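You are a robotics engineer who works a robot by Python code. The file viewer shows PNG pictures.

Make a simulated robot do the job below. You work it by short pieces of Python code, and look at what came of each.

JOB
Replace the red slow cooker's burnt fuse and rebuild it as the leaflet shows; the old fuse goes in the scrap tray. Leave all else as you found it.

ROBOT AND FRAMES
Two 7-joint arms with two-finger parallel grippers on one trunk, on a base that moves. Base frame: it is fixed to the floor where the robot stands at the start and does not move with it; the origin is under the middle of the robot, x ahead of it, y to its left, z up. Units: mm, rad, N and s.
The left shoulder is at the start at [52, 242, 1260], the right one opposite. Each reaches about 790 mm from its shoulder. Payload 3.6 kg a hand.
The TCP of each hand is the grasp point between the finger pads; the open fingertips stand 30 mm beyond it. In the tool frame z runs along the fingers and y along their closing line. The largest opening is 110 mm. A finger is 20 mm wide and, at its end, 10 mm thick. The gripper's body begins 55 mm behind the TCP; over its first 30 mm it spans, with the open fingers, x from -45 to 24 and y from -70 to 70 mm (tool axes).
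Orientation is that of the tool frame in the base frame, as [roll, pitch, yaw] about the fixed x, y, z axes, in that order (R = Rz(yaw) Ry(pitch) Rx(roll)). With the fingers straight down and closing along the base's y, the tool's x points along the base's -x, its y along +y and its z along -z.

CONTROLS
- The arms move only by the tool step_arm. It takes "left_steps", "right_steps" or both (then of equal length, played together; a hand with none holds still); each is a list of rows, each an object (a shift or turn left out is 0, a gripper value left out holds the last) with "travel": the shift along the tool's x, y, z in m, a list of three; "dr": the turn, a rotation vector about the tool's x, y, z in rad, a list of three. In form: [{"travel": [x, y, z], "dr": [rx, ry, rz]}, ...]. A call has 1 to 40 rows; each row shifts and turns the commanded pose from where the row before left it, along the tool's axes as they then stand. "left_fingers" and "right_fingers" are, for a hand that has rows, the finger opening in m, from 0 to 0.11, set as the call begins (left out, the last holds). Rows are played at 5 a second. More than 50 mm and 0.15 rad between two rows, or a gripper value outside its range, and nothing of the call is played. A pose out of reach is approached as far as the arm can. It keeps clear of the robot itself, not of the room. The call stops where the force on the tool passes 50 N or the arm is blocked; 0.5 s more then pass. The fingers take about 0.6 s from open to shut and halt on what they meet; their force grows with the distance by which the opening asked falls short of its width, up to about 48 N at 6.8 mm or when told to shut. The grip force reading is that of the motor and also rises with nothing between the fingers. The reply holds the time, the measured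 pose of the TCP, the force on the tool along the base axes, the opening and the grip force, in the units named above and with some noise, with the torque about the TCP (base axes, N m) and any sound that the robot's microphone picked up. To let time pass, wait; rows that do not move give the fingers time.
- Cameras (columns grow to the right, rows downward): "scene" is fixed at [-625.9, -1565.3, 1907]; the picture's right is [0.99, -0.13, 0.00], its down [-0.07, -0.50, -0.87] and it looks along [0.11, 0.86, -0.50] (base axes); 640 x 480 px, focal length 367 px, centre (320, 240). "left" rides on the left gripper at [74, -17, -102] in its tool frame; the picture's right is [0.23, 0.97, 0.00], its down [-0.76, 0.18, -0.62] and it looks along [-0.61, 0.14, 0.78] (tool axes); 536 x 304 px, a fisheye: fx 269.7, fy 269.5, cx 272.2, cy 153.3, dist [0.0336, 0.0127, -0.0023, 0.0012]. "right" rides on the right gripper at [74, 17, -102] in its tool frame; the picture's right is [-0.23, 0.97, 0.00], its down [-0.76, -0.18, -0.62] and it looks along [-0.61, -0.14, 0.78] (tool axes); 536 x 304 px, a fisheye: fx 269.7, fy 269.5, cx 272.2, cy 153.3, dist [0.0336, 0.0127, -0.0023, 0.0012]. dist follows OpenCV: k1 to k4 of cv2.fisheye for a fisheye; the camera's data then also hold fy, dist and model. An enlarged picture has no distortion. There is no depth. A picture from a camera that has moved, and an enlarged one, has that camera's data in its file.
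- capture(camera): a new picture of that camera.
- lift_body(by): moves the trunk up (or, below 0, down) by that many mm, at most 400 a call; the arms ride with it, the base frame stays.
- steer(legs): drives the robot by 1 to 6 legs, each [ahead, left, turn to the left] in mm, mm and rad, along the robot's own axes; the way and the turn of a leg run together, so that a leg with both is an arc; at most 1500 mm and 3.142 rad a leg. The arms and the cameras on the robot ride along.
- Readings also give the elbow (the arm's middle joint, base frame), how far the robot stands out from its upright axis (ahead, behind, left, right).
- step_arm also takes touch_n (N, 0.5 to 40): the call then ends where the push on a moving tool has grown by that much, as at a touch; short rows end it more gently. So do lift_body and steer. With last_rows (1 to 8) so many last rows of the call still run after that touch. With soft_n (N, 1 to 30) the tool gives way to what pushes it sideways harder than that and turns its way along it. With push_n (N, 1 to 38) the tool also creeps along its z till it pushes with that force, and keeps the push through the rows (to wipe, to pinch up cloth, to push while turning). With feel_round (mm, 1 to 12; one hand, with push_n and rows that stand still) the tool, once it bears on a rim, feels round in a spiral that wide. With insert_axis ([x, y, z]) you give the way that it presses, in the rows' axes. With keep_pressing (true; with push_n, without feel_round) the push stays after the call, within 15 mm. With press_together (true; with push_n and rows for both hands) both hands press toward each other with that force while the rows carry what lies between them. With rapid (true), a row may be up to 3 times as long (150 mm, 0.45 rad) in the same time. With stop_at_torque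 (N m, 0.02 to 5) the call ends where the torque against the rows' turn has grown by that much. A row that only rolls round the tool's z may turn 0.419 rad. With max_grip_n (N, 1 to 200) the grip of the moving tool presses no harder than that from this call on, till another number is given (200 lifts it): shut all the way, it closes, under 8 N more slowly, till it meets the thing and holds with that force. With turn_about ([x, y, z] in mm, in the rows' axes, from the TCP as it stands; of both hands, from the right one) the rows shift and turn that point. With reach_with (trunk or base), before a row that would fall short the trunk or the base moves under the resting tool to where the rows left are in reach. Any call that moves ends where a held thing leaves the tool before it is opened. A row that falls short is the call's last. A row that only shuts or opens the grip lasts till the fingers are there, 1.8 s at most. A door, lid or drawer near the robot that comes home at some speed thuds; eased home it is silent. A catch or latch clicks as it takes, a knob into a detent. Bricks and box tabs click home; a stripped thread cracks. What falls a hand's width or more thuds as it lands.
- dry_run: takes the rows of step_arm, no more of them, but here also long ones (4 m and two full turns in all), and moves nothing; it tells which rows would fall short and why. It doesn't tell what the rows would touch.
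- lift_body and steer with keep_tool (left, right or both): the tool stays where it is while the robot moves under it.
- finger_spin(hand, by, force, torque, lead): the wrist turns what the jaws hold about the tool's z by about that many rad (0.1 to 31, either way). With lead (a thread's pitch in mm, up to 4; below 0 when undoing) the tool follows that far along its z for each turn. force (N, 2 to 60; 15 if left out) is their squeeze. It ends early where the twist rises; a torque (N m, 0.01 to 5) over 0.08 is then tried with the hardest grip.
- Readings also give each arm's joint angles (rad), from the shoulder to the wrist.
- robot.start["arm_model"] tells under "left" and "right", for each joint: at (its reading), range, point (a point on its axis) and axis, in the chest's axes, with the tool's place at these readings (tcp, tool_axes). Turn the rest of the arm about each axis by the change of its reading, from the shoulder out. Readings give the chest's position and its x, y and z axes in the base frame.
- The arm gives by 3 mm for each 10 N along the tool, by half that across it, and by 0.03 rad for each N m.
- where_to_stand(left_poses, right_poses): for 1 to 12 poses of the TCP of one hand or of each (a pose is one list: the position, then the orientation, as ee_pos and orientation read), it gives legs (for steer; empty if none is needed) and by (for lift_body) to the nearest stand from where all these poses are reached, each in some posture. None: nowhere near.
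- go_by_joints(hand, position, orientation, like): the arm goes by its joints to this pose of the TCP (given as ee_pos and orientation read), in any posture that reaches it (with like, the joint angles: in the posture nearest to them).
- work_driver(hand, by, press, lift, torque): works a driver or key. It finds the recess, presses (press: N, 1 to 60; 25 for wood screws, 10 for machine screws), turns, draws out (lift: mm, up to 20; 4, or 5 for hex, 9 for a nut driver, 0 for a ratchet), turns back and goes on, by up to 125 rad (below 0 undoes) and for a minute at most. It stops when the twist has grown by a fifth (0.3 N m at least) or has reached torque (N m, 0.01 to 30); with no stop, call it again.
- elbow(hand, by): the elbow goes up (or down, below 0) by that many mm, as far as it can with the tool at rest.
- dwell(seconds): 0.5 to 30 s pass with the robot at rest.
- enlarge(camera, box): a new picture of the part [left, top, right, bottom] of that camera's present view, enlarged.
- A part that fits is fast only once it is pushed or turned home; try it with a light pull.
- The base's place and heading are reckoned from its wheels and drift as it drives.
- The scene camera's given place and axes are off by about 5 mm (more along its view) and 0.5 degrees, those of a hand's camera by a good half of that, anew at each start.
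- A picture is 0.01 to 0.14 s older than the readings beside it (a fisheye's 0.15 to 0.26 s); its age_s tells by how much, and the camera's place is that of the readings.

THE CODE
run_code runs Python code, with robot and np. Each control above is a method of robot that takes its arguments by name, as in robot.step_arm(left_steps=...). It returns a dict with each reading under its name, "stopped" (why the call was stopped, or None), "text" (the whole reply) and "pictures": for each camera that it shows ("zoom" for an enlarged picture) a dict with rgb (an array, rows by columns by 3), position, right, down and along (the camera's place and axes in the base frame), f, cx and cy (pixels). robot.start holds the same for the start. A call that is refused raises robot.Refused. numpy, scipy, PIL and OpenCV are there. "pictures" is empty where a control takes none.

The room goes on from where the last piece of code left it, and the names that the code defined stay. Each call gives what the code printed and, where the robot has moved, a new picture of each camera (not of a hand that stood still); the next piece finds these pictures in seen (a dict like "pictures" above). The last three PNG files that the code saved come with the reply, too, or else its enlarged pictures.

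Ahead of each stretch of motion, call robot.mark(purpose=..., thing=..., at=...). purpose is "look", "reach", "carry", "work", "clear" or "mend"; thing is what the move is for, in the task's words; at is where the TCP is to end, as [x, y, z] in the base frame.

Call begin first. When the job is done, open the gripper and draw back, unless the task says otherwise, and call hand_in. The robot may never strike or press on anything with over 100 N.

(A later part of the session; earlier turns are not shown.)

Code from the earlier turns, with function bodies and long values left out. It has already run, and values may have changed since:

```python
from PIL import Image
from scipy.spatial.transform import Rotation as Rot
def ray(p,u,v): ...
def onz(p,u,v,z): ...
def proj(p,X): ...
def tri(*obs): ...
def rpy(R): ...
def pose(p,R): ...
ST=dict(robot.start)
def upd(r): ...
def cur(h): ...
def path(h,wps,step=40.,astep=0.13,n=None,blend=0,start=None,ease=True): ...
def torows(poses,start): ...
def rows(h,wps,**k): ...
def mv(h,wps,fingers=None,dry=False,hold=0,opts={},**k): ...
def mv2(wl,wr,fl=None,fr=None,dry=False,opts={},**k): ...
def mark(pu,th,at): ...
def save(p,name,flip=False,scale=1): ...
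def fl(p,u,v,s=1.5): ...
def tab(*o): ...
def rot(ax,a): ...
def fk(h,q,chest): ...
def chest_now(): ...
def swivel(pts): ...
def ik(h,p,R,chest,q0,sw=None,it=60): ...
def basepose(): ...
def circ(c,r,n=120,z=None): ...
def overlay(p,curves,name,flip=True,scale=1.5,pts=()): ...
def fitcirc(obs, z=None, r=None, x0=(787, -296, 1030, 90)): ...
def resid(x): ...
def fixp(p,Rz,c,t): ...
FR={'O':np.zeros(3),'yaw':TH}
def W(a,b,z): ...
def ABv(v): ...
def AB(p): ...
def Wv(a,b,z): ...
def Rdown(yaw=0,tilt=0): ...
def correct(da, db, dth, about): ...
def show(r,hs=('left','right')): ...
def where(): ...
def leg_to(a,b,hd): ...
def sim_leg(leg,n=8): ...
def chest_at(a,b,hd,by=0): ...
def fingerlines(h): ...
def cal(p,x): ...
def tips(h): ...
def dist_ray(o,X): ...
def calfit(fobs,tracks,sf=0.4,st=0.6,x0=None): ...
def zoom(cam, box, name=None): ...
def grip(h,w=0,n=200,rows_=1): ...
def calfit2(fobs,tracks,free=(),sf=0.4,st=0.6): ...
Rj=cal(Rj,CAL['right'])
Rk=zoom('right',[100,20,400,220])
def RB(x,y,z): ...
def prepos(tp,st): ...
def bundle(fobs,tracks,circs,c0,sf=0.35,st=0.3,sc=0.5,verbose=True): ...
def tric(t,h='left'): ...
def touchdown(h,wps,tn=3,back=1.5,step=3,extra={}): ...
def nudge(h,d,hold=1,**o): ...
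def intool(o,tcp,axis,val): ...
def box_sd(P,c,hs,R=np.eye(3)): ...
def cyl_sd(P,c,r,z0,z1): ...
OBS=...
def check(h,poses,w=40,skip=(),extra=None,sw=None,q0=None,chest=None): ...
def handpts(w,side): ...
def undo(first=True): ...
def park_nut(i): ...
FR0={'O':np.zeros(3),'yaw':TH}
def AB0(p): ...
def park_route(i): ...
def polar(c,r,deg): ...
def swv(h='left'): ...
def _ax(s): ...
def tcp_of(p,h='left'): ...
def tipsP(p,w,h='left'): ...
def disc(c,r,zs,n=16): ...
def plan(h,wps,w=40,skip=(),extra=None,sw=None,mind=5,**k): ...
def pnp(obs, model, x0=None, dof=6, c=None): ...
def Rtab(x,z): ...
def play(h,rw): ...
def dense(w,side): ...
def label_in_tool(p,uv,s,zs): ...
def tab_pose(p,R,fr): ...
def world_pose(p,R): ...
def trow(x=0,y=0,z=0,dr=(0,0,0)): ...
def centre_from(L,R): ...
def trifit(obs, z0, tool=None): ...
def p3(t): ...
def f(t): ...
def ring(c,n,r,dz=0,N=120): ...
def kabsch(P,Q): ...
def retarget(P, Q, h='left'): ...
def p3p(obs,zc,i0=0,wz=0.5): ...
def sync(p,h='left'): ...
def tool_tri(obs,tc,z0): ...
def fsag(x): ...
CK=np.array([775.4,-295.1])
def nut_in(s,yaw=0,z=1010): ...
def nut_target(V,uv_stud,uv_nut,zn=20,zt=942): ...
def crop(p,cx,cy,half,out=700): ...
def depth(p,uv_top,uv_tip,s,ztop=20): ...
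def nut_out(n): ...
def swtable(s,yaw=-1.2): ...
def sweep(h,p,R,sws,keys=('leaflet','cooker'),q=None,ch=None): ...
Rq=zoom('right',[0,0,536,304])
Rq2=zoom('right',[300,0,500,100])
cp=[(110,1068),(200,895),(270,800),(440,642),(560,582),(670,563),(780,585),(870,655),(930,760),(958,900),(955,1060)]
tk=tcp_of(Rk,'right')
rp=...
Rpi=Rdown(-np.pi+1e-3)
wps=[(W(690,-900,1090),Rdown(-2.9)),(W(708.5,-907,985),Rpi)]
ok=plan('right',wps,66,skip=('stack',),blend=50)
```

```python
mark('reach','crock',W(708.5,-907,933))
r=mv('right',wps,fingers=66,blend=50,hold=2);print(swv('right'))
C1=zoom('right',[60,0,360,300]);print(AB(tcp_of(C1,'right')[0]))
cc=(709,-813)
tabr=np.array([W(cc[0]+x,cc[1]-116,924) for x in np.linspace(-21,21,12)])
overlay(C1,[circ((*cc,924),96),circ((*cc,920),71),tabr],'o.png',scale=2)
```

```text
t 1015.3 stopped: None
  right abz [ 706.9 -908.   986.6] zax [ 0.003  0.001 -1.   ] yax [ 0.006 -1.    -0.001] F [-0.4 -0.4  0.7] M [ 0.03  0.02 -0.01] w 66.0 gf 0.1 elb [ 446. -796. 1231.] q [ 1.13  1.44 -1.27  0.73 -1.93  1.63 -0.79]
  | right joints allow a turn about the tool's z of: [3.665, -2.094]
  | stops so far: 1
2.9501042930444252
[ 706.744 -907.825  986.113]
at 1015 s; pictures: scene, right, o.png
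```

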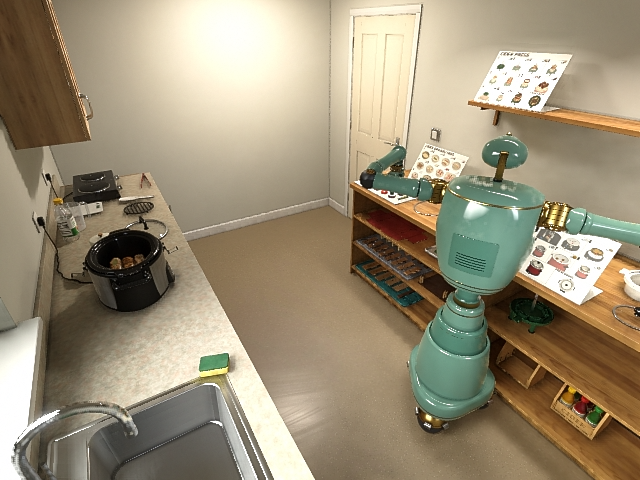

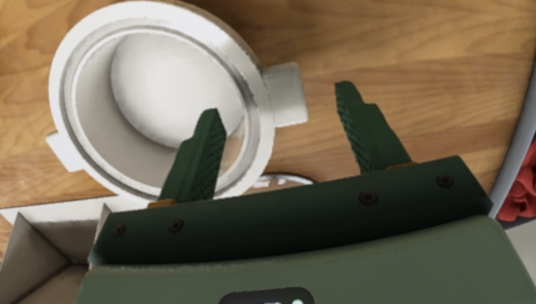

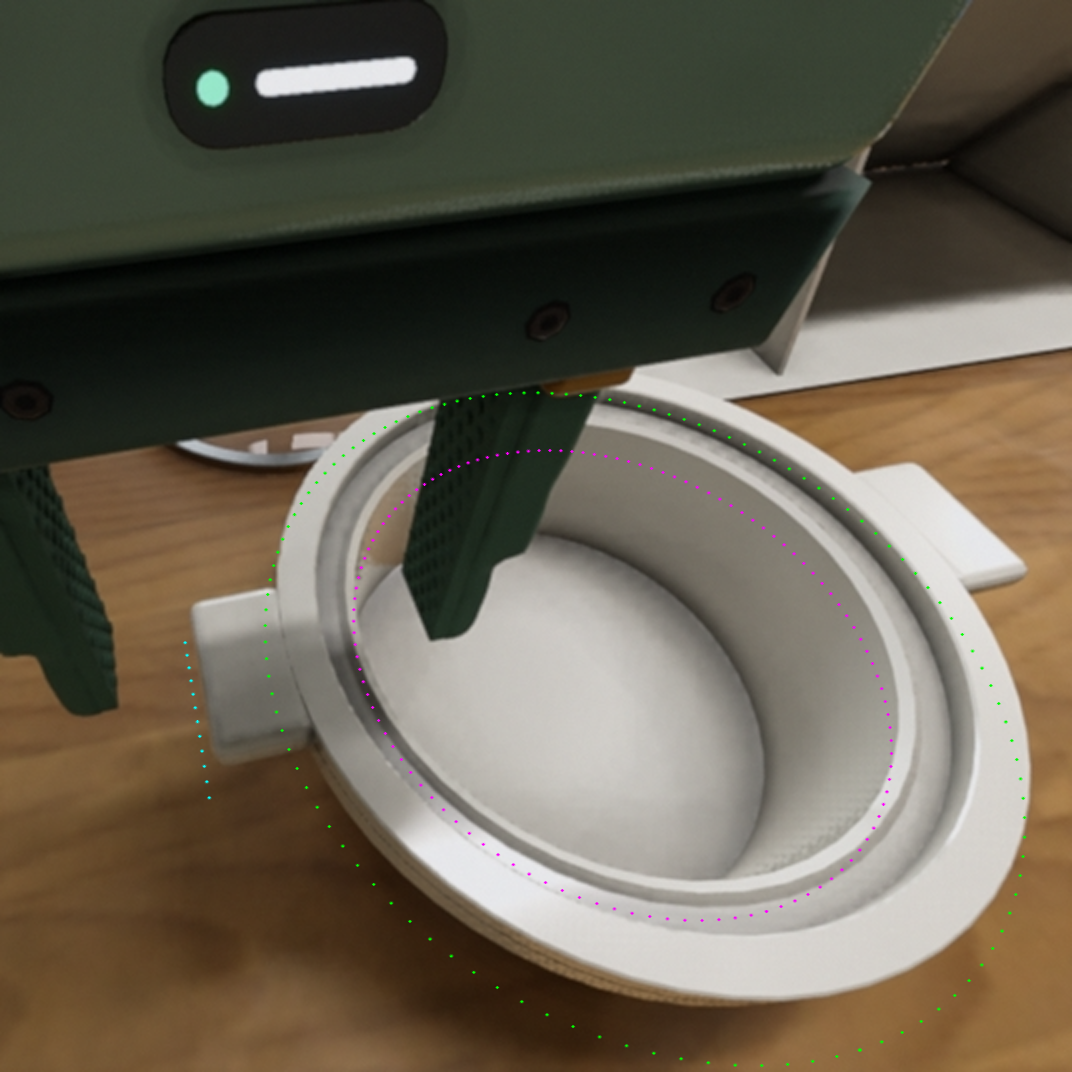

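```python
cp2=[(277,590),(290,510),(330,447),(380,410),(660,376),(760,415),(850,472),(965,590),(1015,690),(1031,780),(1010,880),(940,958),(850,993),(750,998),(650,980),(540,935),(430,860),(350,775),(300,690)]
c,e=fitcirc([fl(Rq2,u,v,2) for u,v in cp]+[fl(C1,u,v,2) for u,v in cp2],x0=(704,-805,940,92));print(c,e)
for a,b in(((234,742),(220,752)),((398,593),(194,606))):
    print(tab(fl(Rq2,*a,2),fl(C1,*b,2)))
print([AB(onz(*fl(C1,u,v,2),c[2])).round(1) for u,v in((218,752),(194,606),(916,464),(1026,568))])
ip=[(355,590),(372,520),(600,428),(700,458),(800,530),(870,620),(897,720),(870,815),(790,868),(700,880),(600,860),(500,808),(410,722)]
print([fitcirc([fl(C1,u,v,2) for u,v in ip],z=z,x0=(704,-805,z,70)) for z in(c[2]-3,c[2]-6)])
overlay(C1,[circ(c[:3],c[3])],'o.png',scale=2)
```

```text
[ 703.3 -810.8  935.5   92. ] 0.78
(array([ 724.6, -923. ,  933.5]), [2.0, 2.0])
(array([ 683.3, -923.8,  932.5]), [1.4, 1.4])
[array([ 723.9, -925. ,  935.5]), array([ 684.1, -924.8,  935.5]), array([ 683.1, -699.7,  935.5]), array([ 722.8, -700. ,  935.5])]
[(array([ 705.6, -814.8,  932.5,   68. ]), 0.69), (array([ 704.2, -812.8,  929.5,   69.3]), 0.71)]
at 1015 s; pictures: o.png
```

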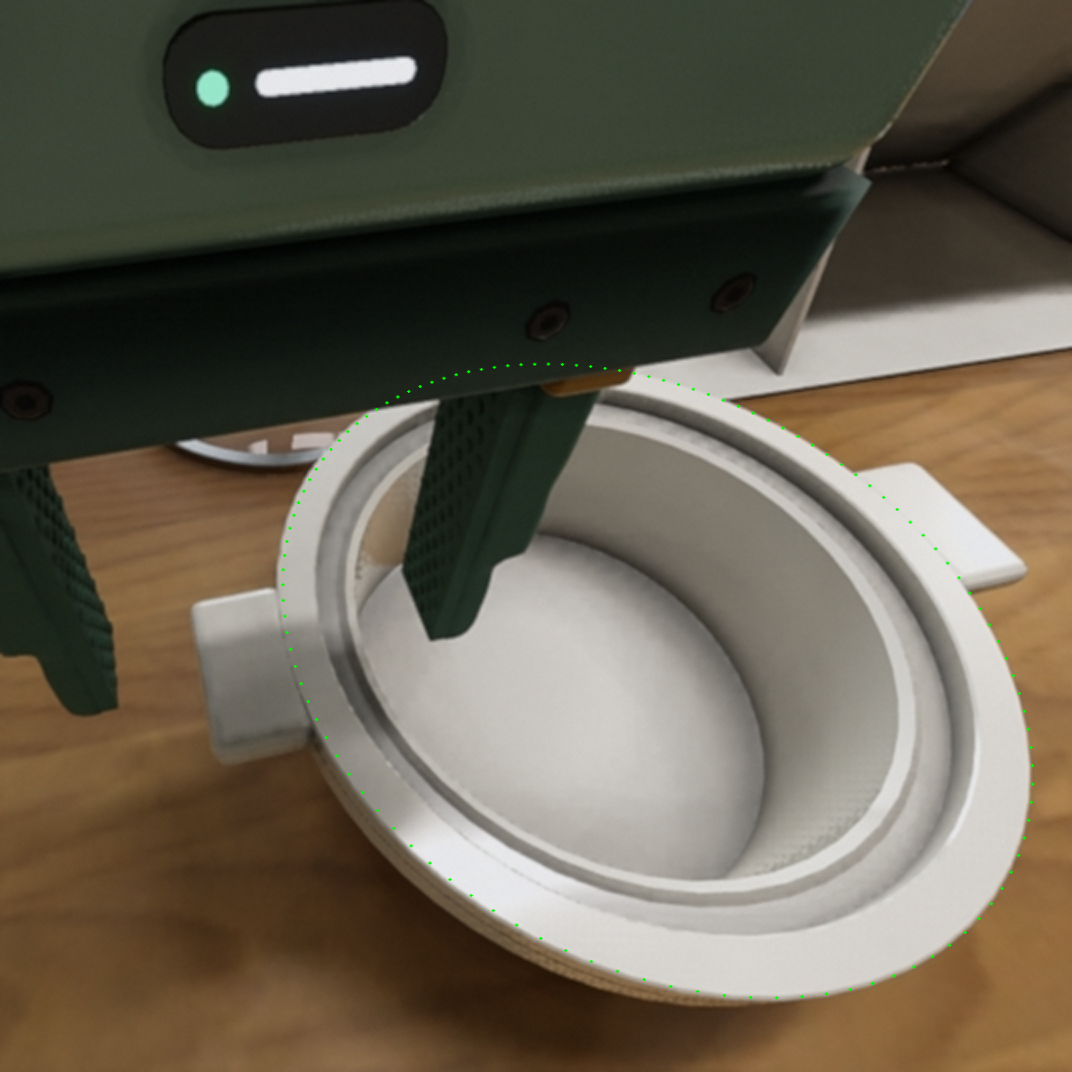

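```python
pm=(cur('right')[0]+tcp_of(C1,'right')[0])/2;ST['right_ee_pos']=list(pm)
wps=[(W(703.7,-902.7,968),Rpi),(W(703.7,-902.7,935),Rpi)]
ok=plan('right',wps,66,skip=('stack',),step=18,blend=8);print(ok)
if ok:
    r=mv('right',wps,step=18,blend=8,hold=1)
    r=grip('right',0,200,rows_=2)
    C2=zoom('right',[0,0,360,300]);t2=tcp_of(C2,'right');print(AB(t2[0]))
    overlay(C2,[circ((703.5,-811.5,935),92)],'o.png',scale=2)
```

```text
clear: {} of 4 sw 2.95 qend [ 0.8   1.36 -0.98  0.68 -1.92  1.53 -0.76]
4 every row is in reach
True
t 1016.5 stopped: None
  right abz [ 705.2 -902.4  933.9] zax [ 0.002  0.001 -1.   ] yax [-0.004 -1.    -0.001] F [-0.9 -0.1 -0.9] M [ 0.   -0.01  0.  ] w 66.0 gf 0.1 elb [ 453. -788. 1210.] q [ 0.99  1.37 -1.28  0.66 -1.78  1.48 -0.75]
  | right joints allow a turn about the tool's z of: [3.665, -2.269]
  | stops so far: 1
t 1017.5 stopped: None
  right abz [ 703.3 -901.9  934.9] zax [-0.001  0.016 -1.   ] yax [ 0.002 -1.    -0.016] F [-1.8 -1.6  1.1] M [ 0.47 -0.15  0.17] w 45.4 gf 47.5 elb [ 452. -784. 1210.] q [ 0.99  1.37 -1.28  0.65 -1.77  1.49 -0.78]
  | right joints allow a turn about the tool's z of: [3.665, -2.269]
  | stops so far: 1
[ 703.889 -903.169  935.315]
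at 1018 s; pictures: scene, right, o.png
```

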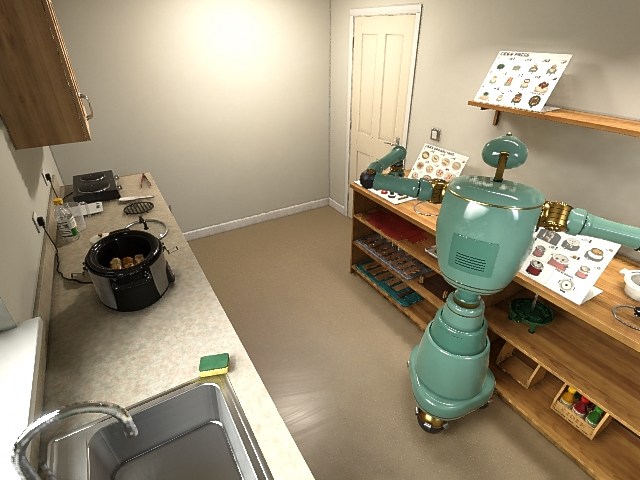

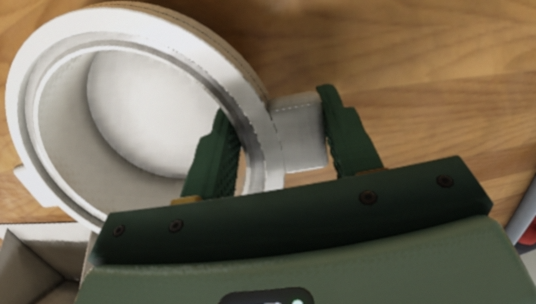

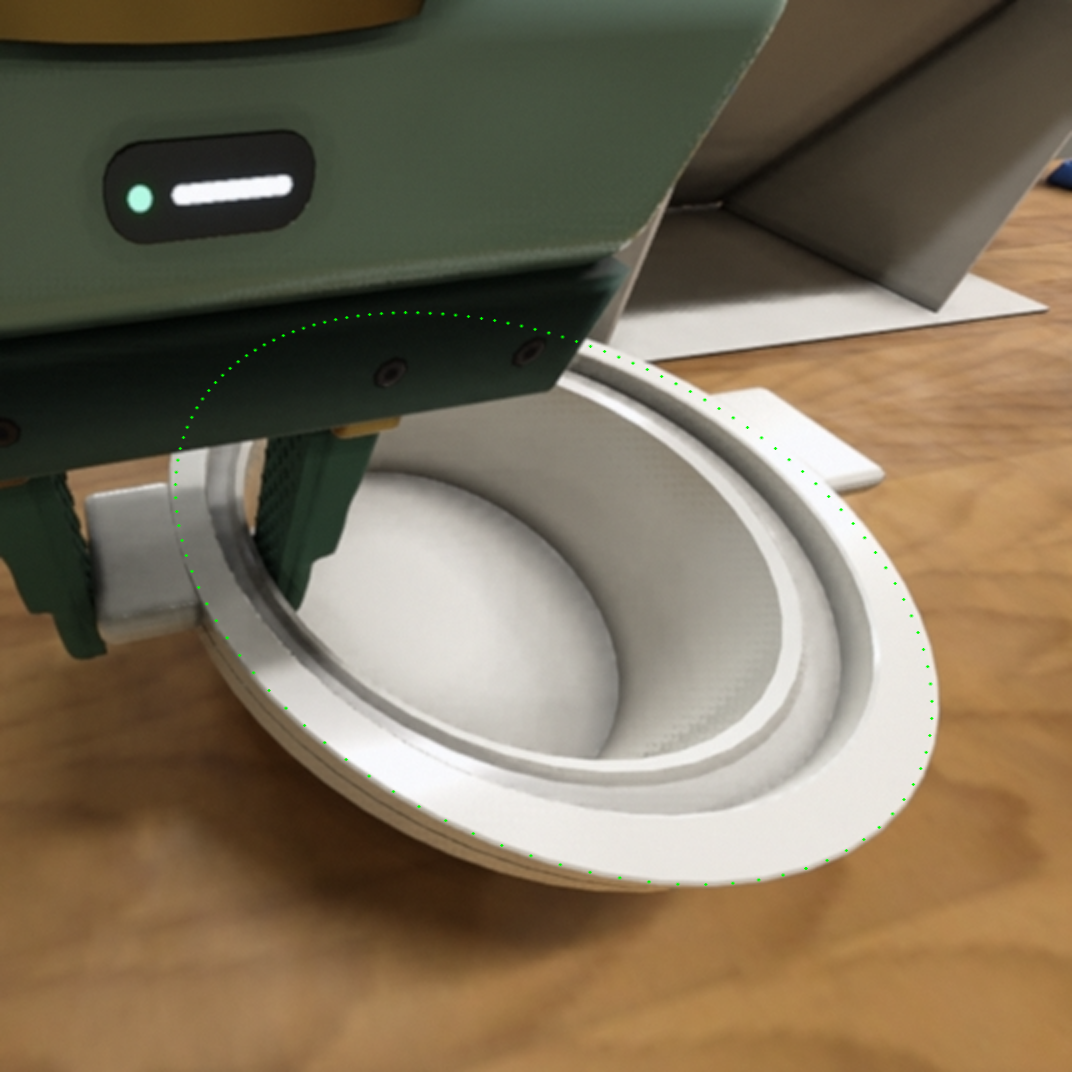

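```python
ea=Wv(1,0,0)
Rck=rot(ea,0.04)@Rpi
ex=np.vstack([disc((0,-91),93,(0,15),24),disc((0,-91),75,(45,82),24),[[x,-205,z] for x in(-21,21) for z in(0,15)]])
wps=[(W(705,-900,1060),rot(ea,0.03)@Rpi),(W(745,-680,1145),Rck),(W(775.4,-400,1145),Rck),(W(775.4,-386.5,1110),Rck)]
ok=plan('right',wps,45,extra=ex,skip=('stack',),blend=50,step=32,sw=np.pi);print(ok)
```

```text
clear: {} of 23 sw 3.14 qend [ 1.74  0.68 -1.58  1.11 -2.14  1.96  0.23]
23 every row is in reach
True
at 1018 s; pictures: scene
```

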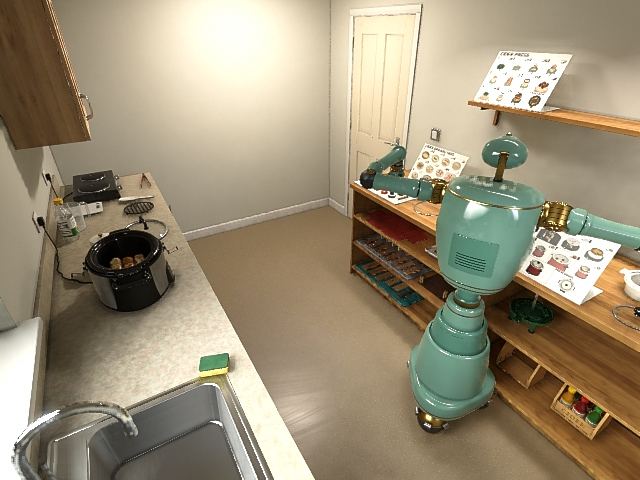

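```python
mark('carry','crock',W(775.4,-386.5,1030))
r=mv('right',wps,blend=50,step=32,hold=2);print(swv('right'))
C3=zoom('right',[0,0,360,300]);t3=tcp_of(C3,'right');print(AB(t3[0]))
cN=AB(t3[0]+t3[1]@np.array([0,-91.5,0]));print(cN)
overlay(C3,[circ(cN,92),circ((*CK,1009),106),circ((*CK,1009),78.7)],'o.png',scale=2)
C3b=zoom('right',[120,0,380,120]);overlay(C3b,[circ((*CK,1009),106),circ((*CK,1009),78.7)],'o2.png',scale=2)
```

```text
t 1023.1 stopped: stopped in row 24 (right hand): the force on the tool passed its limit at 66 N (the readings are from after the stop); the commanded pose is now the measured one
  right abz [ 781.5 -392.7 1132.5] zax [ 0.004 -0.042 -0.999] yax [-0.013 -0.999  0.042] F [-1.3 -4.7  1.9] M [-0.97  0.11 -0.07] w 9.6 gf 48.0 elb [ 571. -578. 1270.] q [ 1.68  0.61 -1.36  1.02 -2.52  2.26  0.03]
  | right joints allow a turn about the tool's z of: [3.142, -3.142]
  | stops so far: 2, the hardest at 66 N
  | stopped in row 24 (right hand): the force on the tool passed its limit at 66 N (the readings are from after the stop); the commanded pose is now the measured one
-2.9510558089006573
[ 780.739 -391.624 1132.466]
[ 782.056 -300.212 1128.673]
at 1023 s; hardest force stop 66 N; pictures: scene, right, o.png, o2.png
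```

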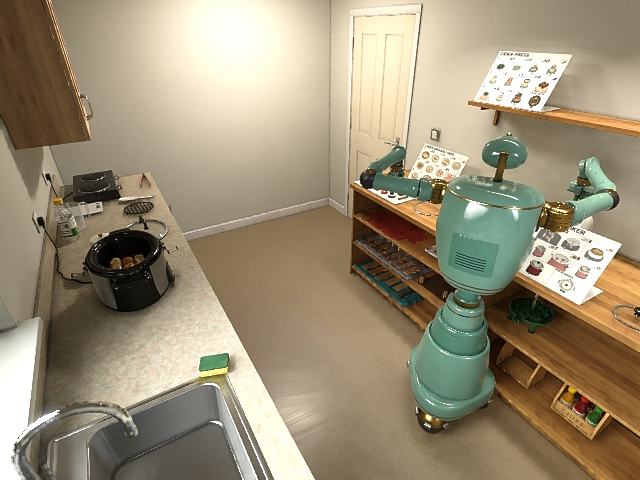

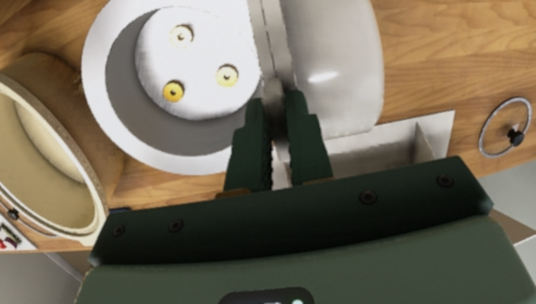

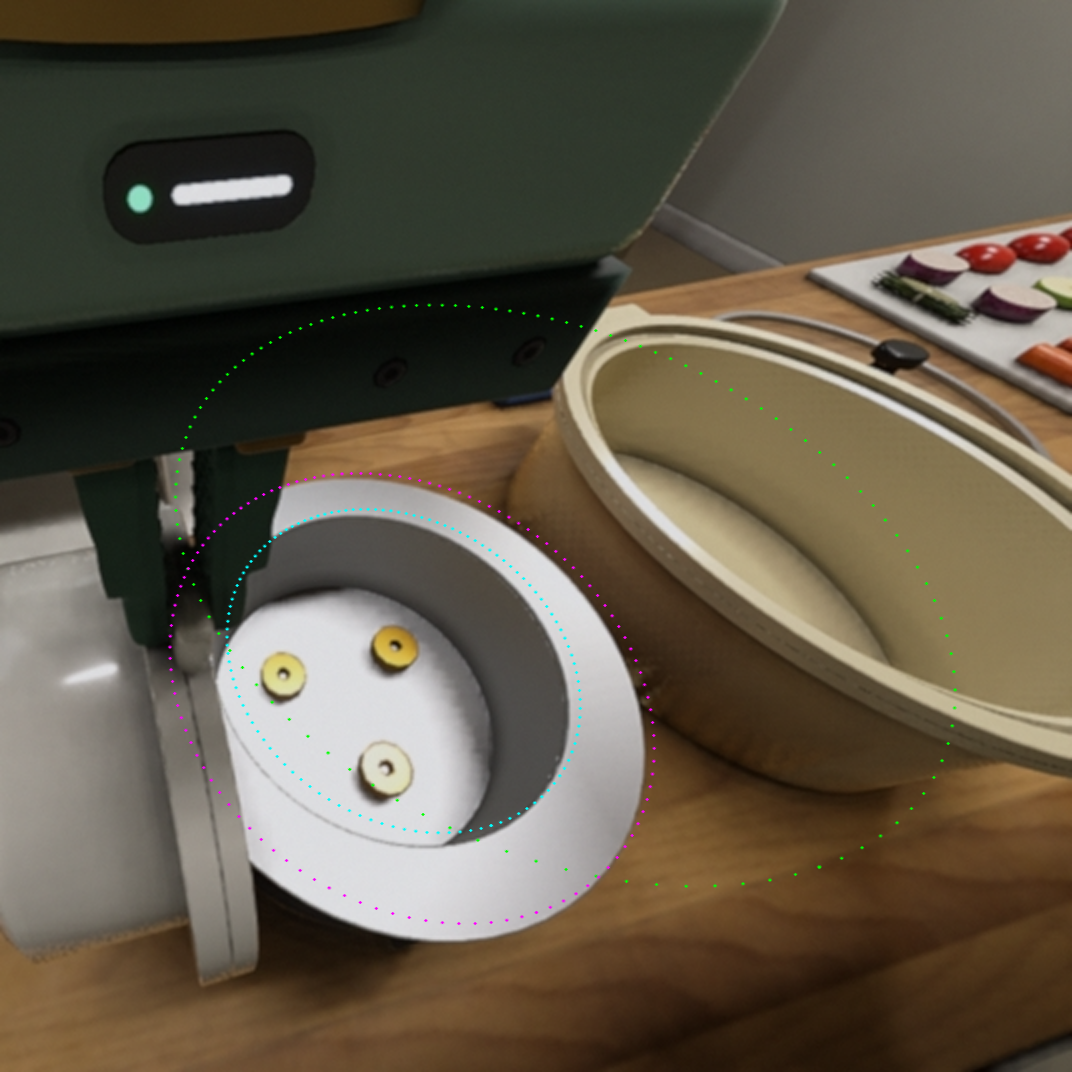

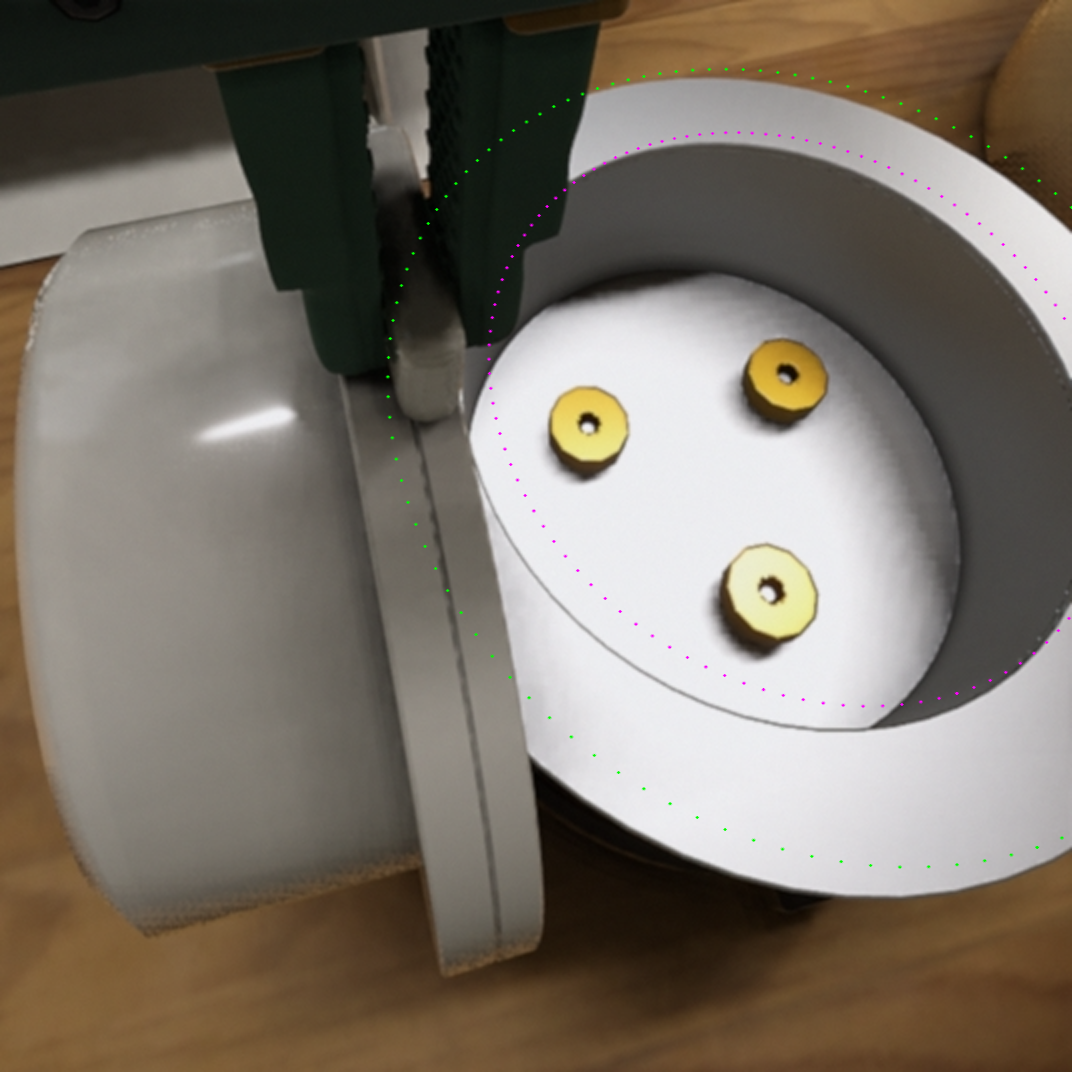

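```python
print(r['text'][-900:])
sc=zoom('scene',[540,150,640,260]);save(sc,'s.png',False,1.6)
C4=zoom('right',[0,0,536,304]);save(C4,'a.png',True,2)
C5=zoom('right',[230,0,400,170]);save(C5,'b.png',True,2)
print('nuts',trifit([fl(C3b,u,v,2) for u,v in((786,374),(770,590),(588,424))],947))
print('flange',fitcirc([fl(C3b,u,v,2) for u,v in((590,95),(700,77),(850,93),(1000,172),(530,755),(700,860),(900,897),(1060,858))],z=1009,x0=(775,-295,1009,106)))
```

```text
-1.168, 2.142, 2.508, -2.143, -0.7]
left_elbow: [-200.5, 27.7, 1289.7]
right_ee_pos: [870.6, -31.3, 1132.5]
right_orientation: [3.1, -0.005, 0.422]
right_contact_force: [0.8, -4.8, 1.9]
right_moment: [-0.92, -0.31, -0.07]
right_grip_width: 9.6
right_grip_force: 48.0
right_joint angles: [1.677, 0.613, -1.358, 1.023, -2.52, 2.255, 0.031]
right_elbow: [757.1, -287.9, 1270.3]
right joints allow a turn about the tool's z of: [3.142, -3.142]
trunk travel left (down, up): [-374.0, 389.0]
robot x, y, heading: [244.3, -272.6, 0.865]
stands out: [679.0, 299.0, 620.0, 466.0]
chest position: [264.0, -250.4, 1260.1]
chest axes: [[0.643, 0.7606, -0.0897], [-0.7637, 0.6456, 0.0002], [0.058, 0.0684, 0.996]]
stops so far: 2, the hardest at 66 N
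stopped in row 24 (right hand): the force on the tool passed its limit at 66 N (the readings are from after the stop); the commanded pose is now the measured one
nuts (array([ 777.6, -303. ,  948.3]), array([ 119.4,   -0.7, -120.4]), array([ 0.08, -0.18,  0.1 ]), array([[ 757.9, -268.1,  948.3],
       [ 817.6, -303.5,  948.3],
       [ 757.4, -337.5,  948.3]]))
flange (array([ 777.8, -301.3, 1009. ,  107. ]), 0.92)
at 1023 s; pictures: s.png, a.png, b.png
```

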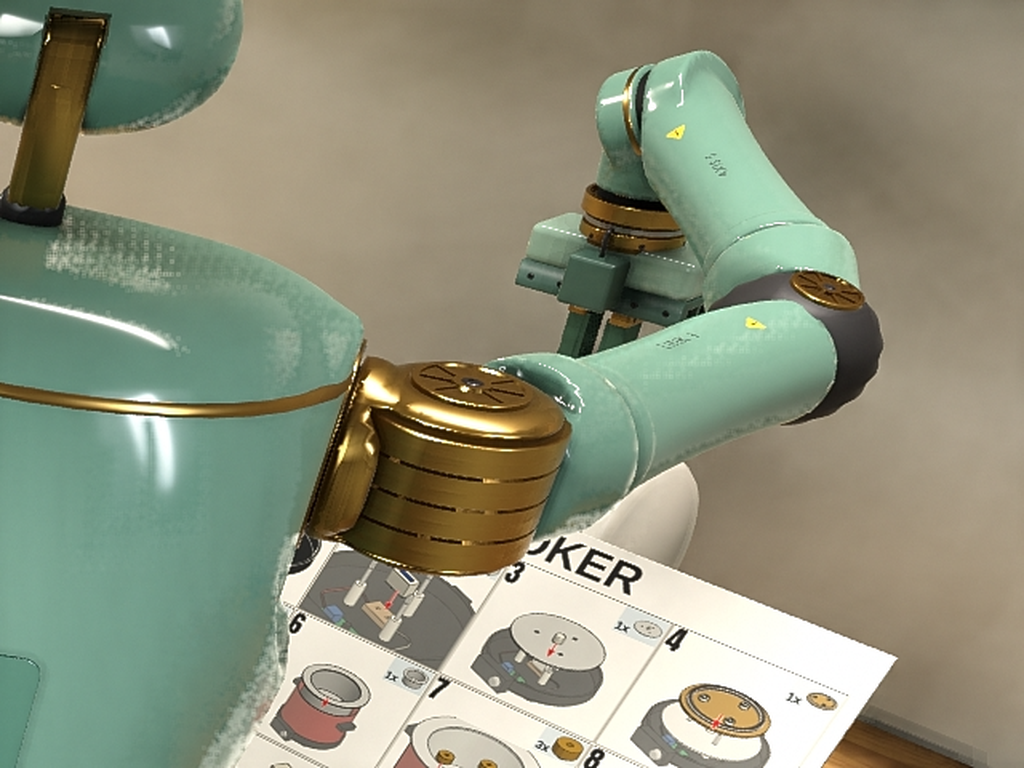

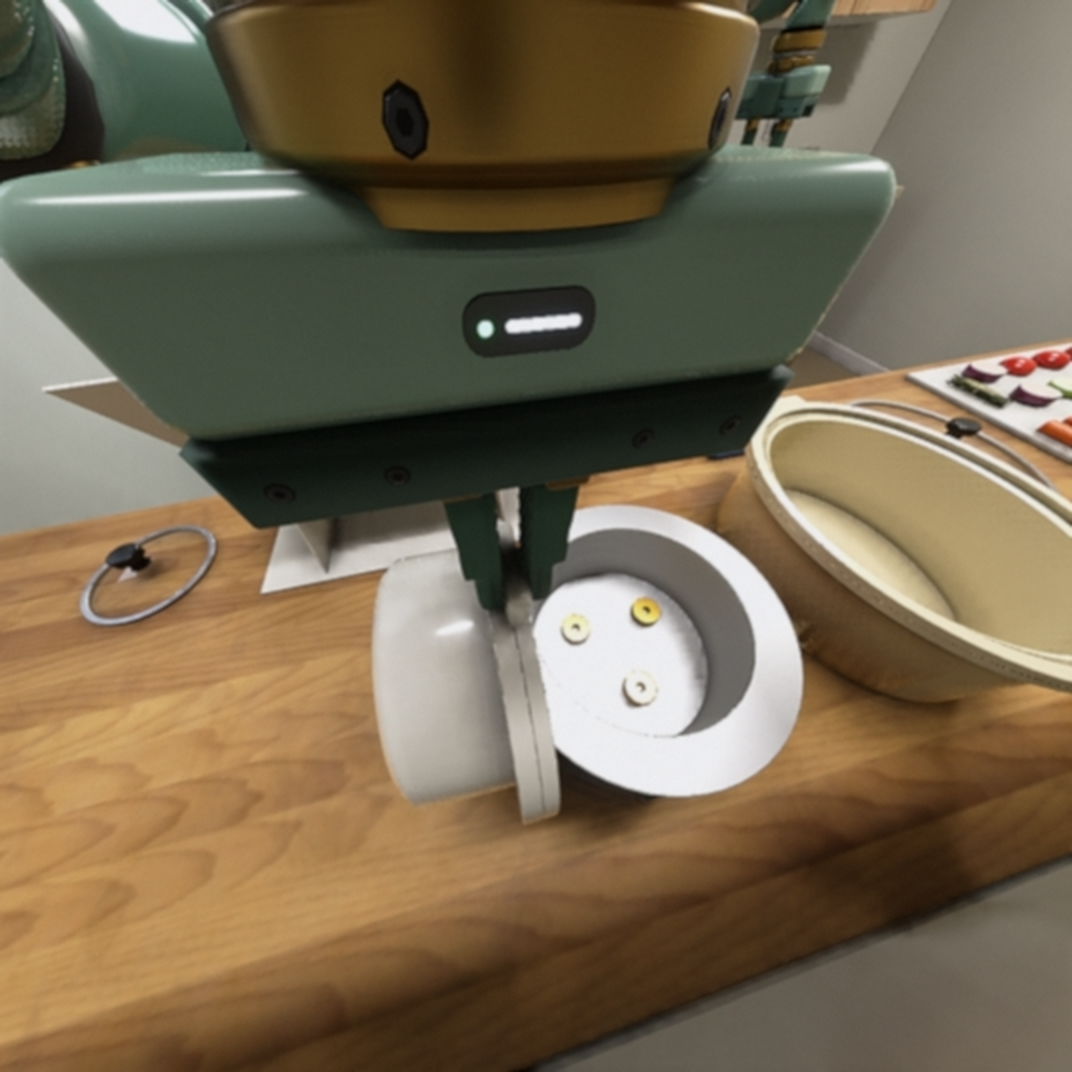

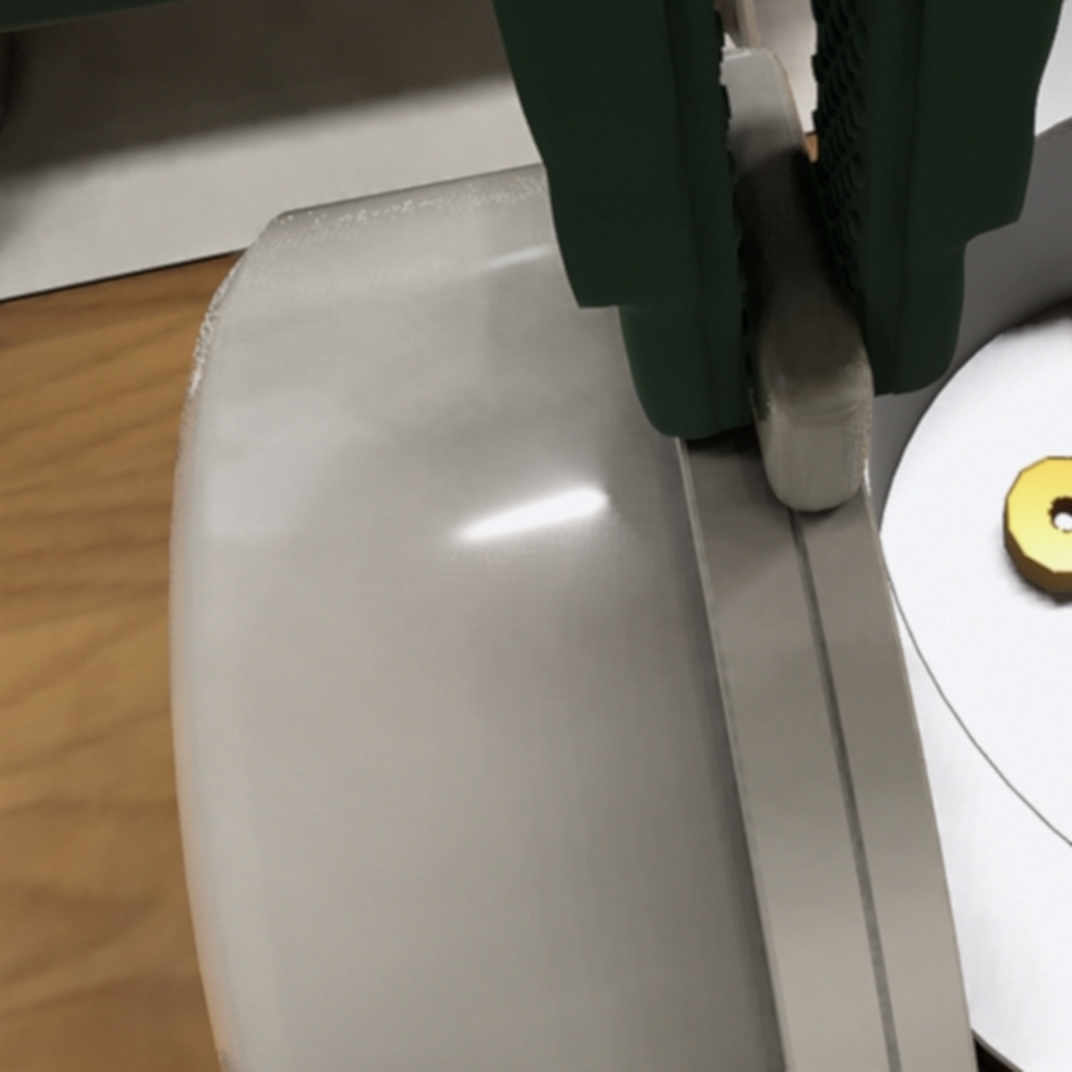

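```python
tc=tcp_of(C5,'right')
def tool_ray(o):
    O,d=ray(*o);return tc[1].T@(O-tc[0]),tc[1].T@d
for z in(10,14,18,22,26):
    print(z,intool(fl(C5,817,385,2),tc,2,z).round(1),intool(fl(C5,750,52,2),tc,2,z).round(1))
def crock_curves(x):
    # x: tool x of axis, tool z of axis, y of top face, pitch about tool x, yaw about tool z
    Rm=Rot.from_rotvec([x[3],0,x[4]]).as_matrix();t=np.linspace(0,2*np.pi,200)
    def c(r,h): return (np.stack([r*np.cos(t),np.full_like(t,h),r*np.sin(t)],1)+[0,0,x[1]-25])@Rm.T+[x[0],x[2],25]
    return c
def tw(X): return tc[0]+X@tc[1].T
x=[0,127,-5,0,0];c=crock_curves(x)
tabp=np.array([[xx,yy,x[1]-113] for xx in np.linspace(-21,21,15) for yy in(-5,5)])
overlay(C4,[tw(c(92,0)),tw(c(92,19)),tw(c(75,19)),tw(c(72,66)),tw(c(66,73)),tw(tabp)],'o.png',scale=3)
im=Image.open('o.png').crop((450,680,950,1280)).resize((1000,1200),Image.LANCZOS);im.save('o.png')
```

```text
10 [18.   1.9 10. ] [-21.6   0.   10. ]
14 [16.   1.5 14. ] [-24.9  -0.5  14. ]
18 [14.  1. 18.] [-28.3  -1.   18. ]
22 [12.1  0.5 22. ] [-31.6  -1.5  22. ]
26 [10.1  0.1 26. ] [-34.9  -2.   26. ]
at 1023 s; pictures: o.png
```

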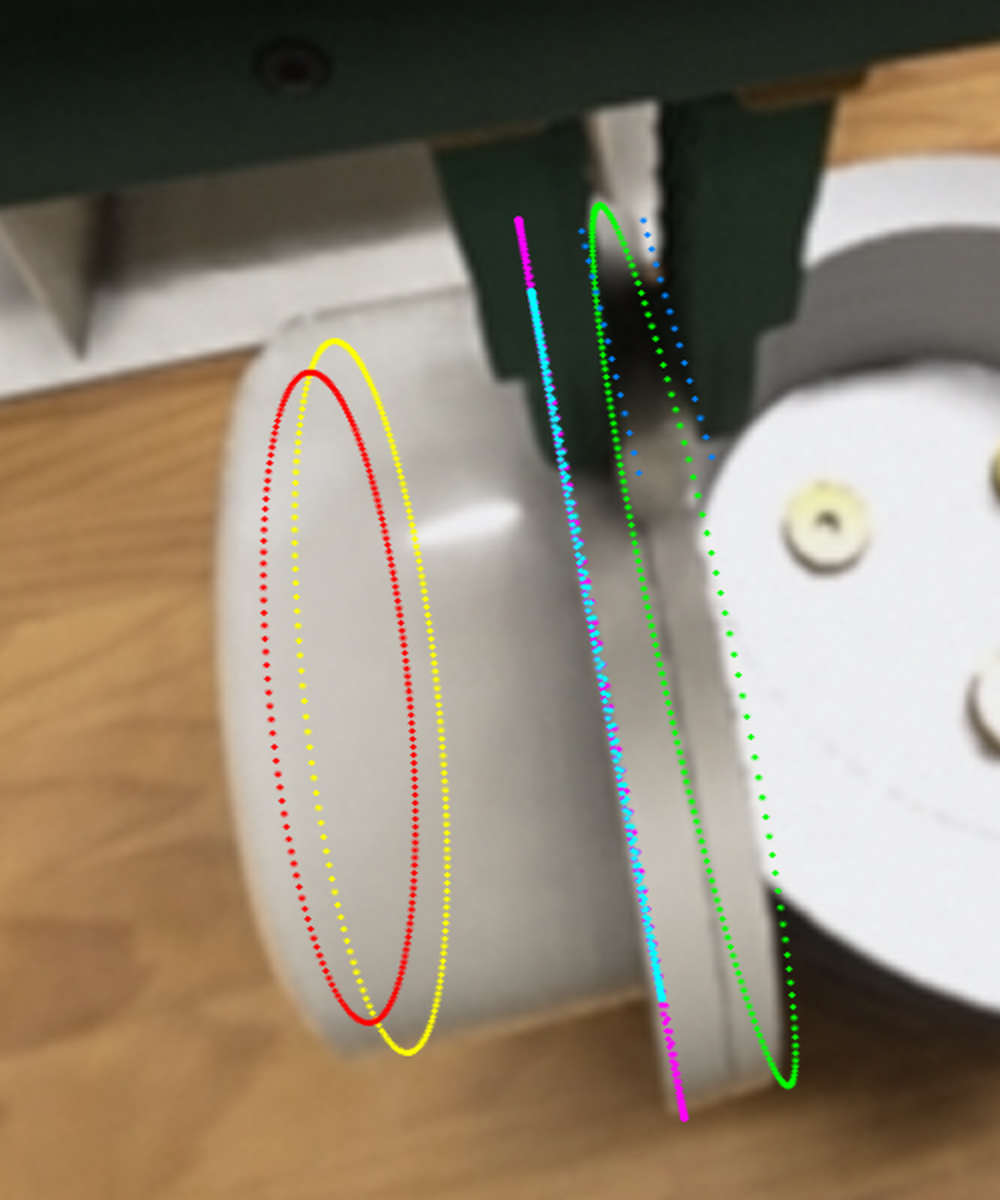

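```python
def cyl(c,r,z0,z1):
    def f(X):
        dr=np.hypot(X[:,0]-c[0],X[:,1]-c[1])-r;dz=np.maximum(z0-X[:,2],X[:,2]-z1)
        return np.where((dr<0)&(dz<0),np.maximum(dr,dz),np.hypot(np.maximum(dr,0),np.maximum(dz,0)))
    return f
def box(lo,hi):
    lo,hi=np.array(lo,float),np.array(hi,float)
    def f(X):
        D=np.maximum(lo-X,X-hi);return np.where((D<0).all(1),D.max(1),np.linalg.norm(np.maximum(D,0),axis=1))
    return f
CKr=np.array([777.6,-302.5])
OBS.pop('stack',None)
c1=cyl(CKr,107,862,1010);c2=box([750,CKr[1]-128,965],[805,CKr[1]+128,995])
OBS['cooker']=lambda X:np.minimum(c1(X),c2(X))
l1=cyl((500,-861),80,862,895);l2=cyl((500,-861),19,862,922)
OBS['lid']=lambda X:np.minimum(l1(X),l2(X))
print('ragtray',[AB(onz(*fl(Rq2,u,v,2),862)).round() for u,v in((0,300),(200,180),(410,45))])
print('wall probe',OBS['wall'](np.array([[900,-600,1000.],[950,-600,1000.]])),'leaflet probe',OBS['leaflet'](np.array([[558,-750,1130.],[600,-500,1130.],[620,-500,900.],[500,-720,1000]])),'ribs',OBS['ribs'](np.array([[620,-500,900.],[620,-690,900.]])))
HP=handpts(10,-1);print(HP.min(0),HP.max(0))
def Rlay(th,psi): return rot([0,0,1],psi-np.pi/2)@rot(ea,th)@Rpi
def lay_pose(cf,psi,th,dz=0,S=124.5+68,Hh=70.5):
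    d=np.array([np.cos(psi),np.sin(psi),0]);Z=np.array([0,0,1.])
    sh=d*np.sin(th)-Z*np.cos(th);hh=-d*np.cos(th)-Z*np.sin(th)
    Pv=np.array([cf[0],cf[1],862.])+68*d
    return W(*(Pv-S*sh-Hh*hh+dz*Z)),Rlay(th,psi)
ch=chest_now();Rt=rot([0,0,1],-FR['yaw']);toT=lambda X:(X-FR['O'])@Rt.T
AM=robot.start['arm_model']['right'];rng=np.array(AM['range'])
res=[]
for psi in np.radians([90,60,30,0,-30]):
  for a in(640,680,720,760):
    for b in(-560,-640,-720,-800,-880,-1000):
      if np.hypot(a-500,b+861)<200 or (a<700 and b>-800): continue
      best=None
      for sw in(np.pi-0.5,np.pi,np.pi+0.5):
        q=np.array(ST['right_joint angles']);worst=1e9;info=None
        for th in np.radians([20,45,68]):
            p,R=lay_pose((a,b),psi,th,dz=20 if th<0.5 else 0)
            q,e,pts=ik('right',p,R,ch,q,sw,it=60)
            if e>1: worst=-999;break
            H=toT(p+HP@R.T);A=toT(np.vstack([np.linspace(pts[1],pts[3],8),np.linspace(pts[3],pts[5],8),np.linspace(pts[5],pts[6],3)]))
            dd={k:min(f(H).min(),f(A).min()-52) for k,f in OBS.items()};k=min(dd,key=dd.get)
            if dd[k]<worst: worst=dd[k];info=k
        if worst>-999 and(best is None or worst>best[0]): best=(round(worst),info,round(sw-np.pi,1),q.round(2),round(H[:,2].min()))
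      if best and best[0]>10: print(round(np.degrees(psi)),a,b,best)
```

```text
ragtray [array([  757., -1205.,   862.]), array([  684., -1202.,   862.]), array([  588., -1205.,   862.])]
wall probe [92. 42.] leaflet probe [ 49.     40.187 168.514  23.825] ribs [ 947.999 1135.157]
[ -45.  -70. -130.] [95. 70. 30.]
Traceback (most recent call last):
  File "code193", line 38, in <module>
    q,e,pts=ik('right',p,R,ch,q,sw,it=60)
            ~~^^^^^^^^^^^^^^^^^^^^^^^^^^^
  File "code14", line 22, in ik
    P,Q,pts,axs=fk(h,q,chest)
                ~~^^^^^^^^^^^
  File "code14", line 7, in fk
    m=AM[h];cp,cR=chest;R=cR.copy();t=cp.copy();pts=[];axs=[]
      ~~^^^
KeyError: 'right'
at 1023 s; pictures: none, as the robot has not moved
```

```python
AM=robot.start['arm_model']
P_,Q_,pts,_=fk('right',ST['right_joint angles'],chest_now());print(AB(P_),AB(cur('right')[0]))
```

```text
[ 782.387 -392.264 1132.666] [ 781.503 -392.693 1132.5  ]
at 1023 s; pictures: none, as the robot has not moved
```

```python
OBS['rags']=box([380,-1400,862],[980,-1200,915])
OBS.pop('ribs',None)
def lay_eval(cf,psi,ths=(20,45,68),sws=(np.pi-0.5,np.pi,np.pi+0.5)):
    best=None
    for sw in sws:
        q=np.array(ST['right_joint angles']);worst=1e9;info=None
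        for th in np.radians(ths):
            p,R=lay_pose(cf,psi,th,dz=20 if th<0.5 else 0)
            q,e,pts=ik('right',p,R,ch,q,sw,it=50)
            if e>1: worst=-999;break
            H=toT(p+HP@R.T);A=toT(np.vstack([np.linspace(pts[1],pts[3],8),np.linspace(pts[3],pts[5],8),np.linspace(pts[5],pts[6],3)]))
            dd={k:min(f(H).min(),f(A).min()-52) for k,f in OBS.items()};k=min(dd,key=dd.get)
            if dd[k]<worst: worst=dd[k];info=k
        if worst>-999 and(best is None or worst>best[0]): best=(round(worst),info,round(sw-np.pi,1),q.round(2),round(H[:,2].min()))
    return best
for psi in np.radians([90,60,30,0,-30]):
  for a,b in((700,-560),(740,-560),(700,-640),(700,-720),(680,-800),(740,-800),(700,-880),(760,-880),(660,-1000),(720,-1000),(600,-1050),(500,-1070)):
      best=lay_eval((a,b),psi)
      if best and best[0]>0: print(round(np.degrees(psi)),a,b,best)
print(rng)
```

```text
90 700 -560 (53, 'leaflet', -0.5, array([ 1.14,  1.39, -1.66,  1.02, -0.57,  1.65, -1.01]), 955)
90 740 -560 (23, 'leaflet', -0.5, array([ 1.2 ,  1.21, -1.71,  0.69, -0.64,  1.86, -1.09]), 955)
90 700 -640 (55, 'leaflet', -0.5, array([ 0.97,  1.26, -1.46,  0.5 , -0.9 ,  2.19, -1.34]), 955)
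60 700 -560 (26, 'leaflet', -0.5, array([ 4.7 ,  1.36, -5.27,  1.73, -0.01,  0.72, -0.78]), 955)
60 740 -560 (45, 'leaflet', -0.5, array([ 4.75,  1.47, -5.3 ,  1.58, -0.  ,  0.77, -0.76]), 955)
60 700 -640 (40, 'leaflet', 0.0, array([ 2.33,  2.07, -2.44,  1.48, -0.87,  1.14, -0.4 ]), 955)
60 700 -720 (60, 'lid', 0.0, array([ 2.42,  2.02, -2.47,  1.12, -0.95,  1.49, -0.63]), 955)
60 680 -800 (60, 'lid', 0.5, array([-0.24,  1.1 ,  0.76,  0.6 , -1.72,  2.12, -0.97]), 955)
30 700 -720 (36, 'leaflet', -0.5, array([ 4.74,  1.03, -5.33,  1.81,  0.36,  0.47, -0.93]), 955)
30 680 -800 (34, 'lid', -0.5, array([ 4.8 ,  0.98, -5.35,  1.55,  0.01,  0.77, -0.75]), 955)
30 740 -800 (57, 'lid', -0.5, array([ 4.85,  1.15, -5.38,  1.4 ,  0.07,  0.76, -0.72]), 955)
30 700 -880 (60, 'lid', 0.5, array([-0.6 ,  0.82,  1.11,  1.08, -1.39,  1.39, -0.29]), 955)
30 760 -880 (70, 'lid', -0.5, array([ 2.12,  1.85, -2.59,  0.85, -0.15,  1.17, -0.7 ]), 955)
0 680 -800 (40, 'lid', 0.5, array([-0.74,  0.36,  0.97,  2.08, -2.27,  0.6 ,  1.23]), 955)
0 740 -800 (47, 'leaflet', 0.5, array([-0.65,  0.55,  0.88,  1.95, -2.42,  0.57,  1.44]), 955)
0 700 -880 (39, 'lid', 0.5, array([-0.71,  0.5 ,  1.07,  1.78, -1.87,  0.63,  0.84]), 955)
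0 500 -1070 (110, 'rags', -0.5, array([ 1.78,  2.46, -2.24,  0.99, -0.15,  1.13, -0.72]), 955)
-30 700 -880 (11, 'leaflet', -0.5, array([ 4.7 ,  1.13, -5.35,  2.1 , -3.76,  1.2 ,  3.35]), 955)
-30 500 -1070 (90, 'lid', 0.5, array([ 2.33,  2.96, -1.74,  1.72, -1.91,  0.6 ,  0.91]), 955)
[[-1.152  2.967]
 [-0.401  2.566]
 [-2.566  2.566]
 [ 0.035  2.513]
 [-2.862  2.862]
 [-2.862  2.862]
 [-3.002  3.002]]
at 1023 s; pictures: none, as the robot has not moved
```

```python
for psi,cf in((90,(690,-560)),(90,(690,-600)),(80,(700,-600)),(75,(700,-640)),(60,(700,-680)),(60,(700,-720)),(60,(730,-700)),(45,(720,-740)),(45,(720,-780)),(30,(740,-800))):
    print(psi,cf)
    for sw in(-0.9,-0.5,0,0.4):
        b=lay_eval(cf,np.radians(psi),(20,45,68,86),(np.pi+sw,));print('    ',b)
```

```text
90 (690, -560)
     None
     None
     None
     None
90 (690, -600)
     None
     None
     None
     None
80 (700, -600)
     None
     None
     None
     None
75 (700, -640)
     None
     None
     None
     None
60 (700, -680)
     (-13, 'lid', -0.9, array([ 3.03,  1.81, -3.93,  0.79, -0.03,  1.88, -1.44]), 880)
     (-13, 'lid', -0.5, array([ 5.94,  1.2 , -6.48,  0.79, -0.36,  1.8 , -1.25]), 880)
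     (-13, 'lid', 0.0, array([ 2.81,  2.13, -2.88,  0.79, -0.84,  1.81, -1.06]), 880)
     (-13, 'lid', 0.4, array([-0.23,  0.88,  0.55,  0.79, -1.26,  1.91, -0.97]), 880)
60 (700, -720)
     None
     None
     None
     None
60 (730, -700)
     None
     None
     None
     None
45 (720, -740)
     (-13, 'lid', -0.9, array([ 5.66,  1.31, -6.56,  0.92,  0.21,  1.65, -1.39]), 880)
     (-13, 'lid', -0.5, array([ 5.62,  1.14, -6.16,  0.92, -0.13,  1.53, -1.18]), 880)
     (-13, 'lid', 0.0, array([ 2.6 ,  2.21, -2.67,  0.92, -0.64,  1.52, -0.94]), 880)
     (-13, 'lid', 0.4, array([-0.39,  0.8 ,  0.72,  0.92, -1.08,  1.61, -0.8 ]), 880)
45 (720, -780)
     (-15, 'lid', -0.9, array([ 6.05,  1.24, -6.91,  0.55,  0.06,  1.9 , -1.35]), 880)
     (-15, 'lid', -0.5, array([ 5.94,  1.14, -6.43,  0.55, -0.29,  1.83, -1.22]), 880)
     (-15, 'lid', 0.0, array([ 2.83,  2.13, -2.82,  0.55, -0.78,  1.82, -1.08]), 880)
     (-15, 'lid', 0.4, array([-0.23,  0.92,  0.63,  0.55, -1.19,  1.88, -1.  ]), 880)
30 (740, -800)
     (-15, 'lid', -0.9, array([ 5.37,  1.27, -6.28,  1.05,  0.49,  1.43, -1.41]), 880)
     (-15, 'lid', -0.5, array([ 5.45,  1.08, -5.99,  1.05,  0.13,  1.26, -1.17]), 880)
     (-15, 'lid', 0.0, array([ 2.48,  2.28, -2.56,  1.05, -0.42,  1.2 , -0.86]), 880)
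     (-15, 'lid', 0.4, array([-0.49,  0.71,  0.81,  1.05, -0.9 ,  1.28, -0.66]), 880)
at 1023 s; pictures: none, as the robot has not moved
```

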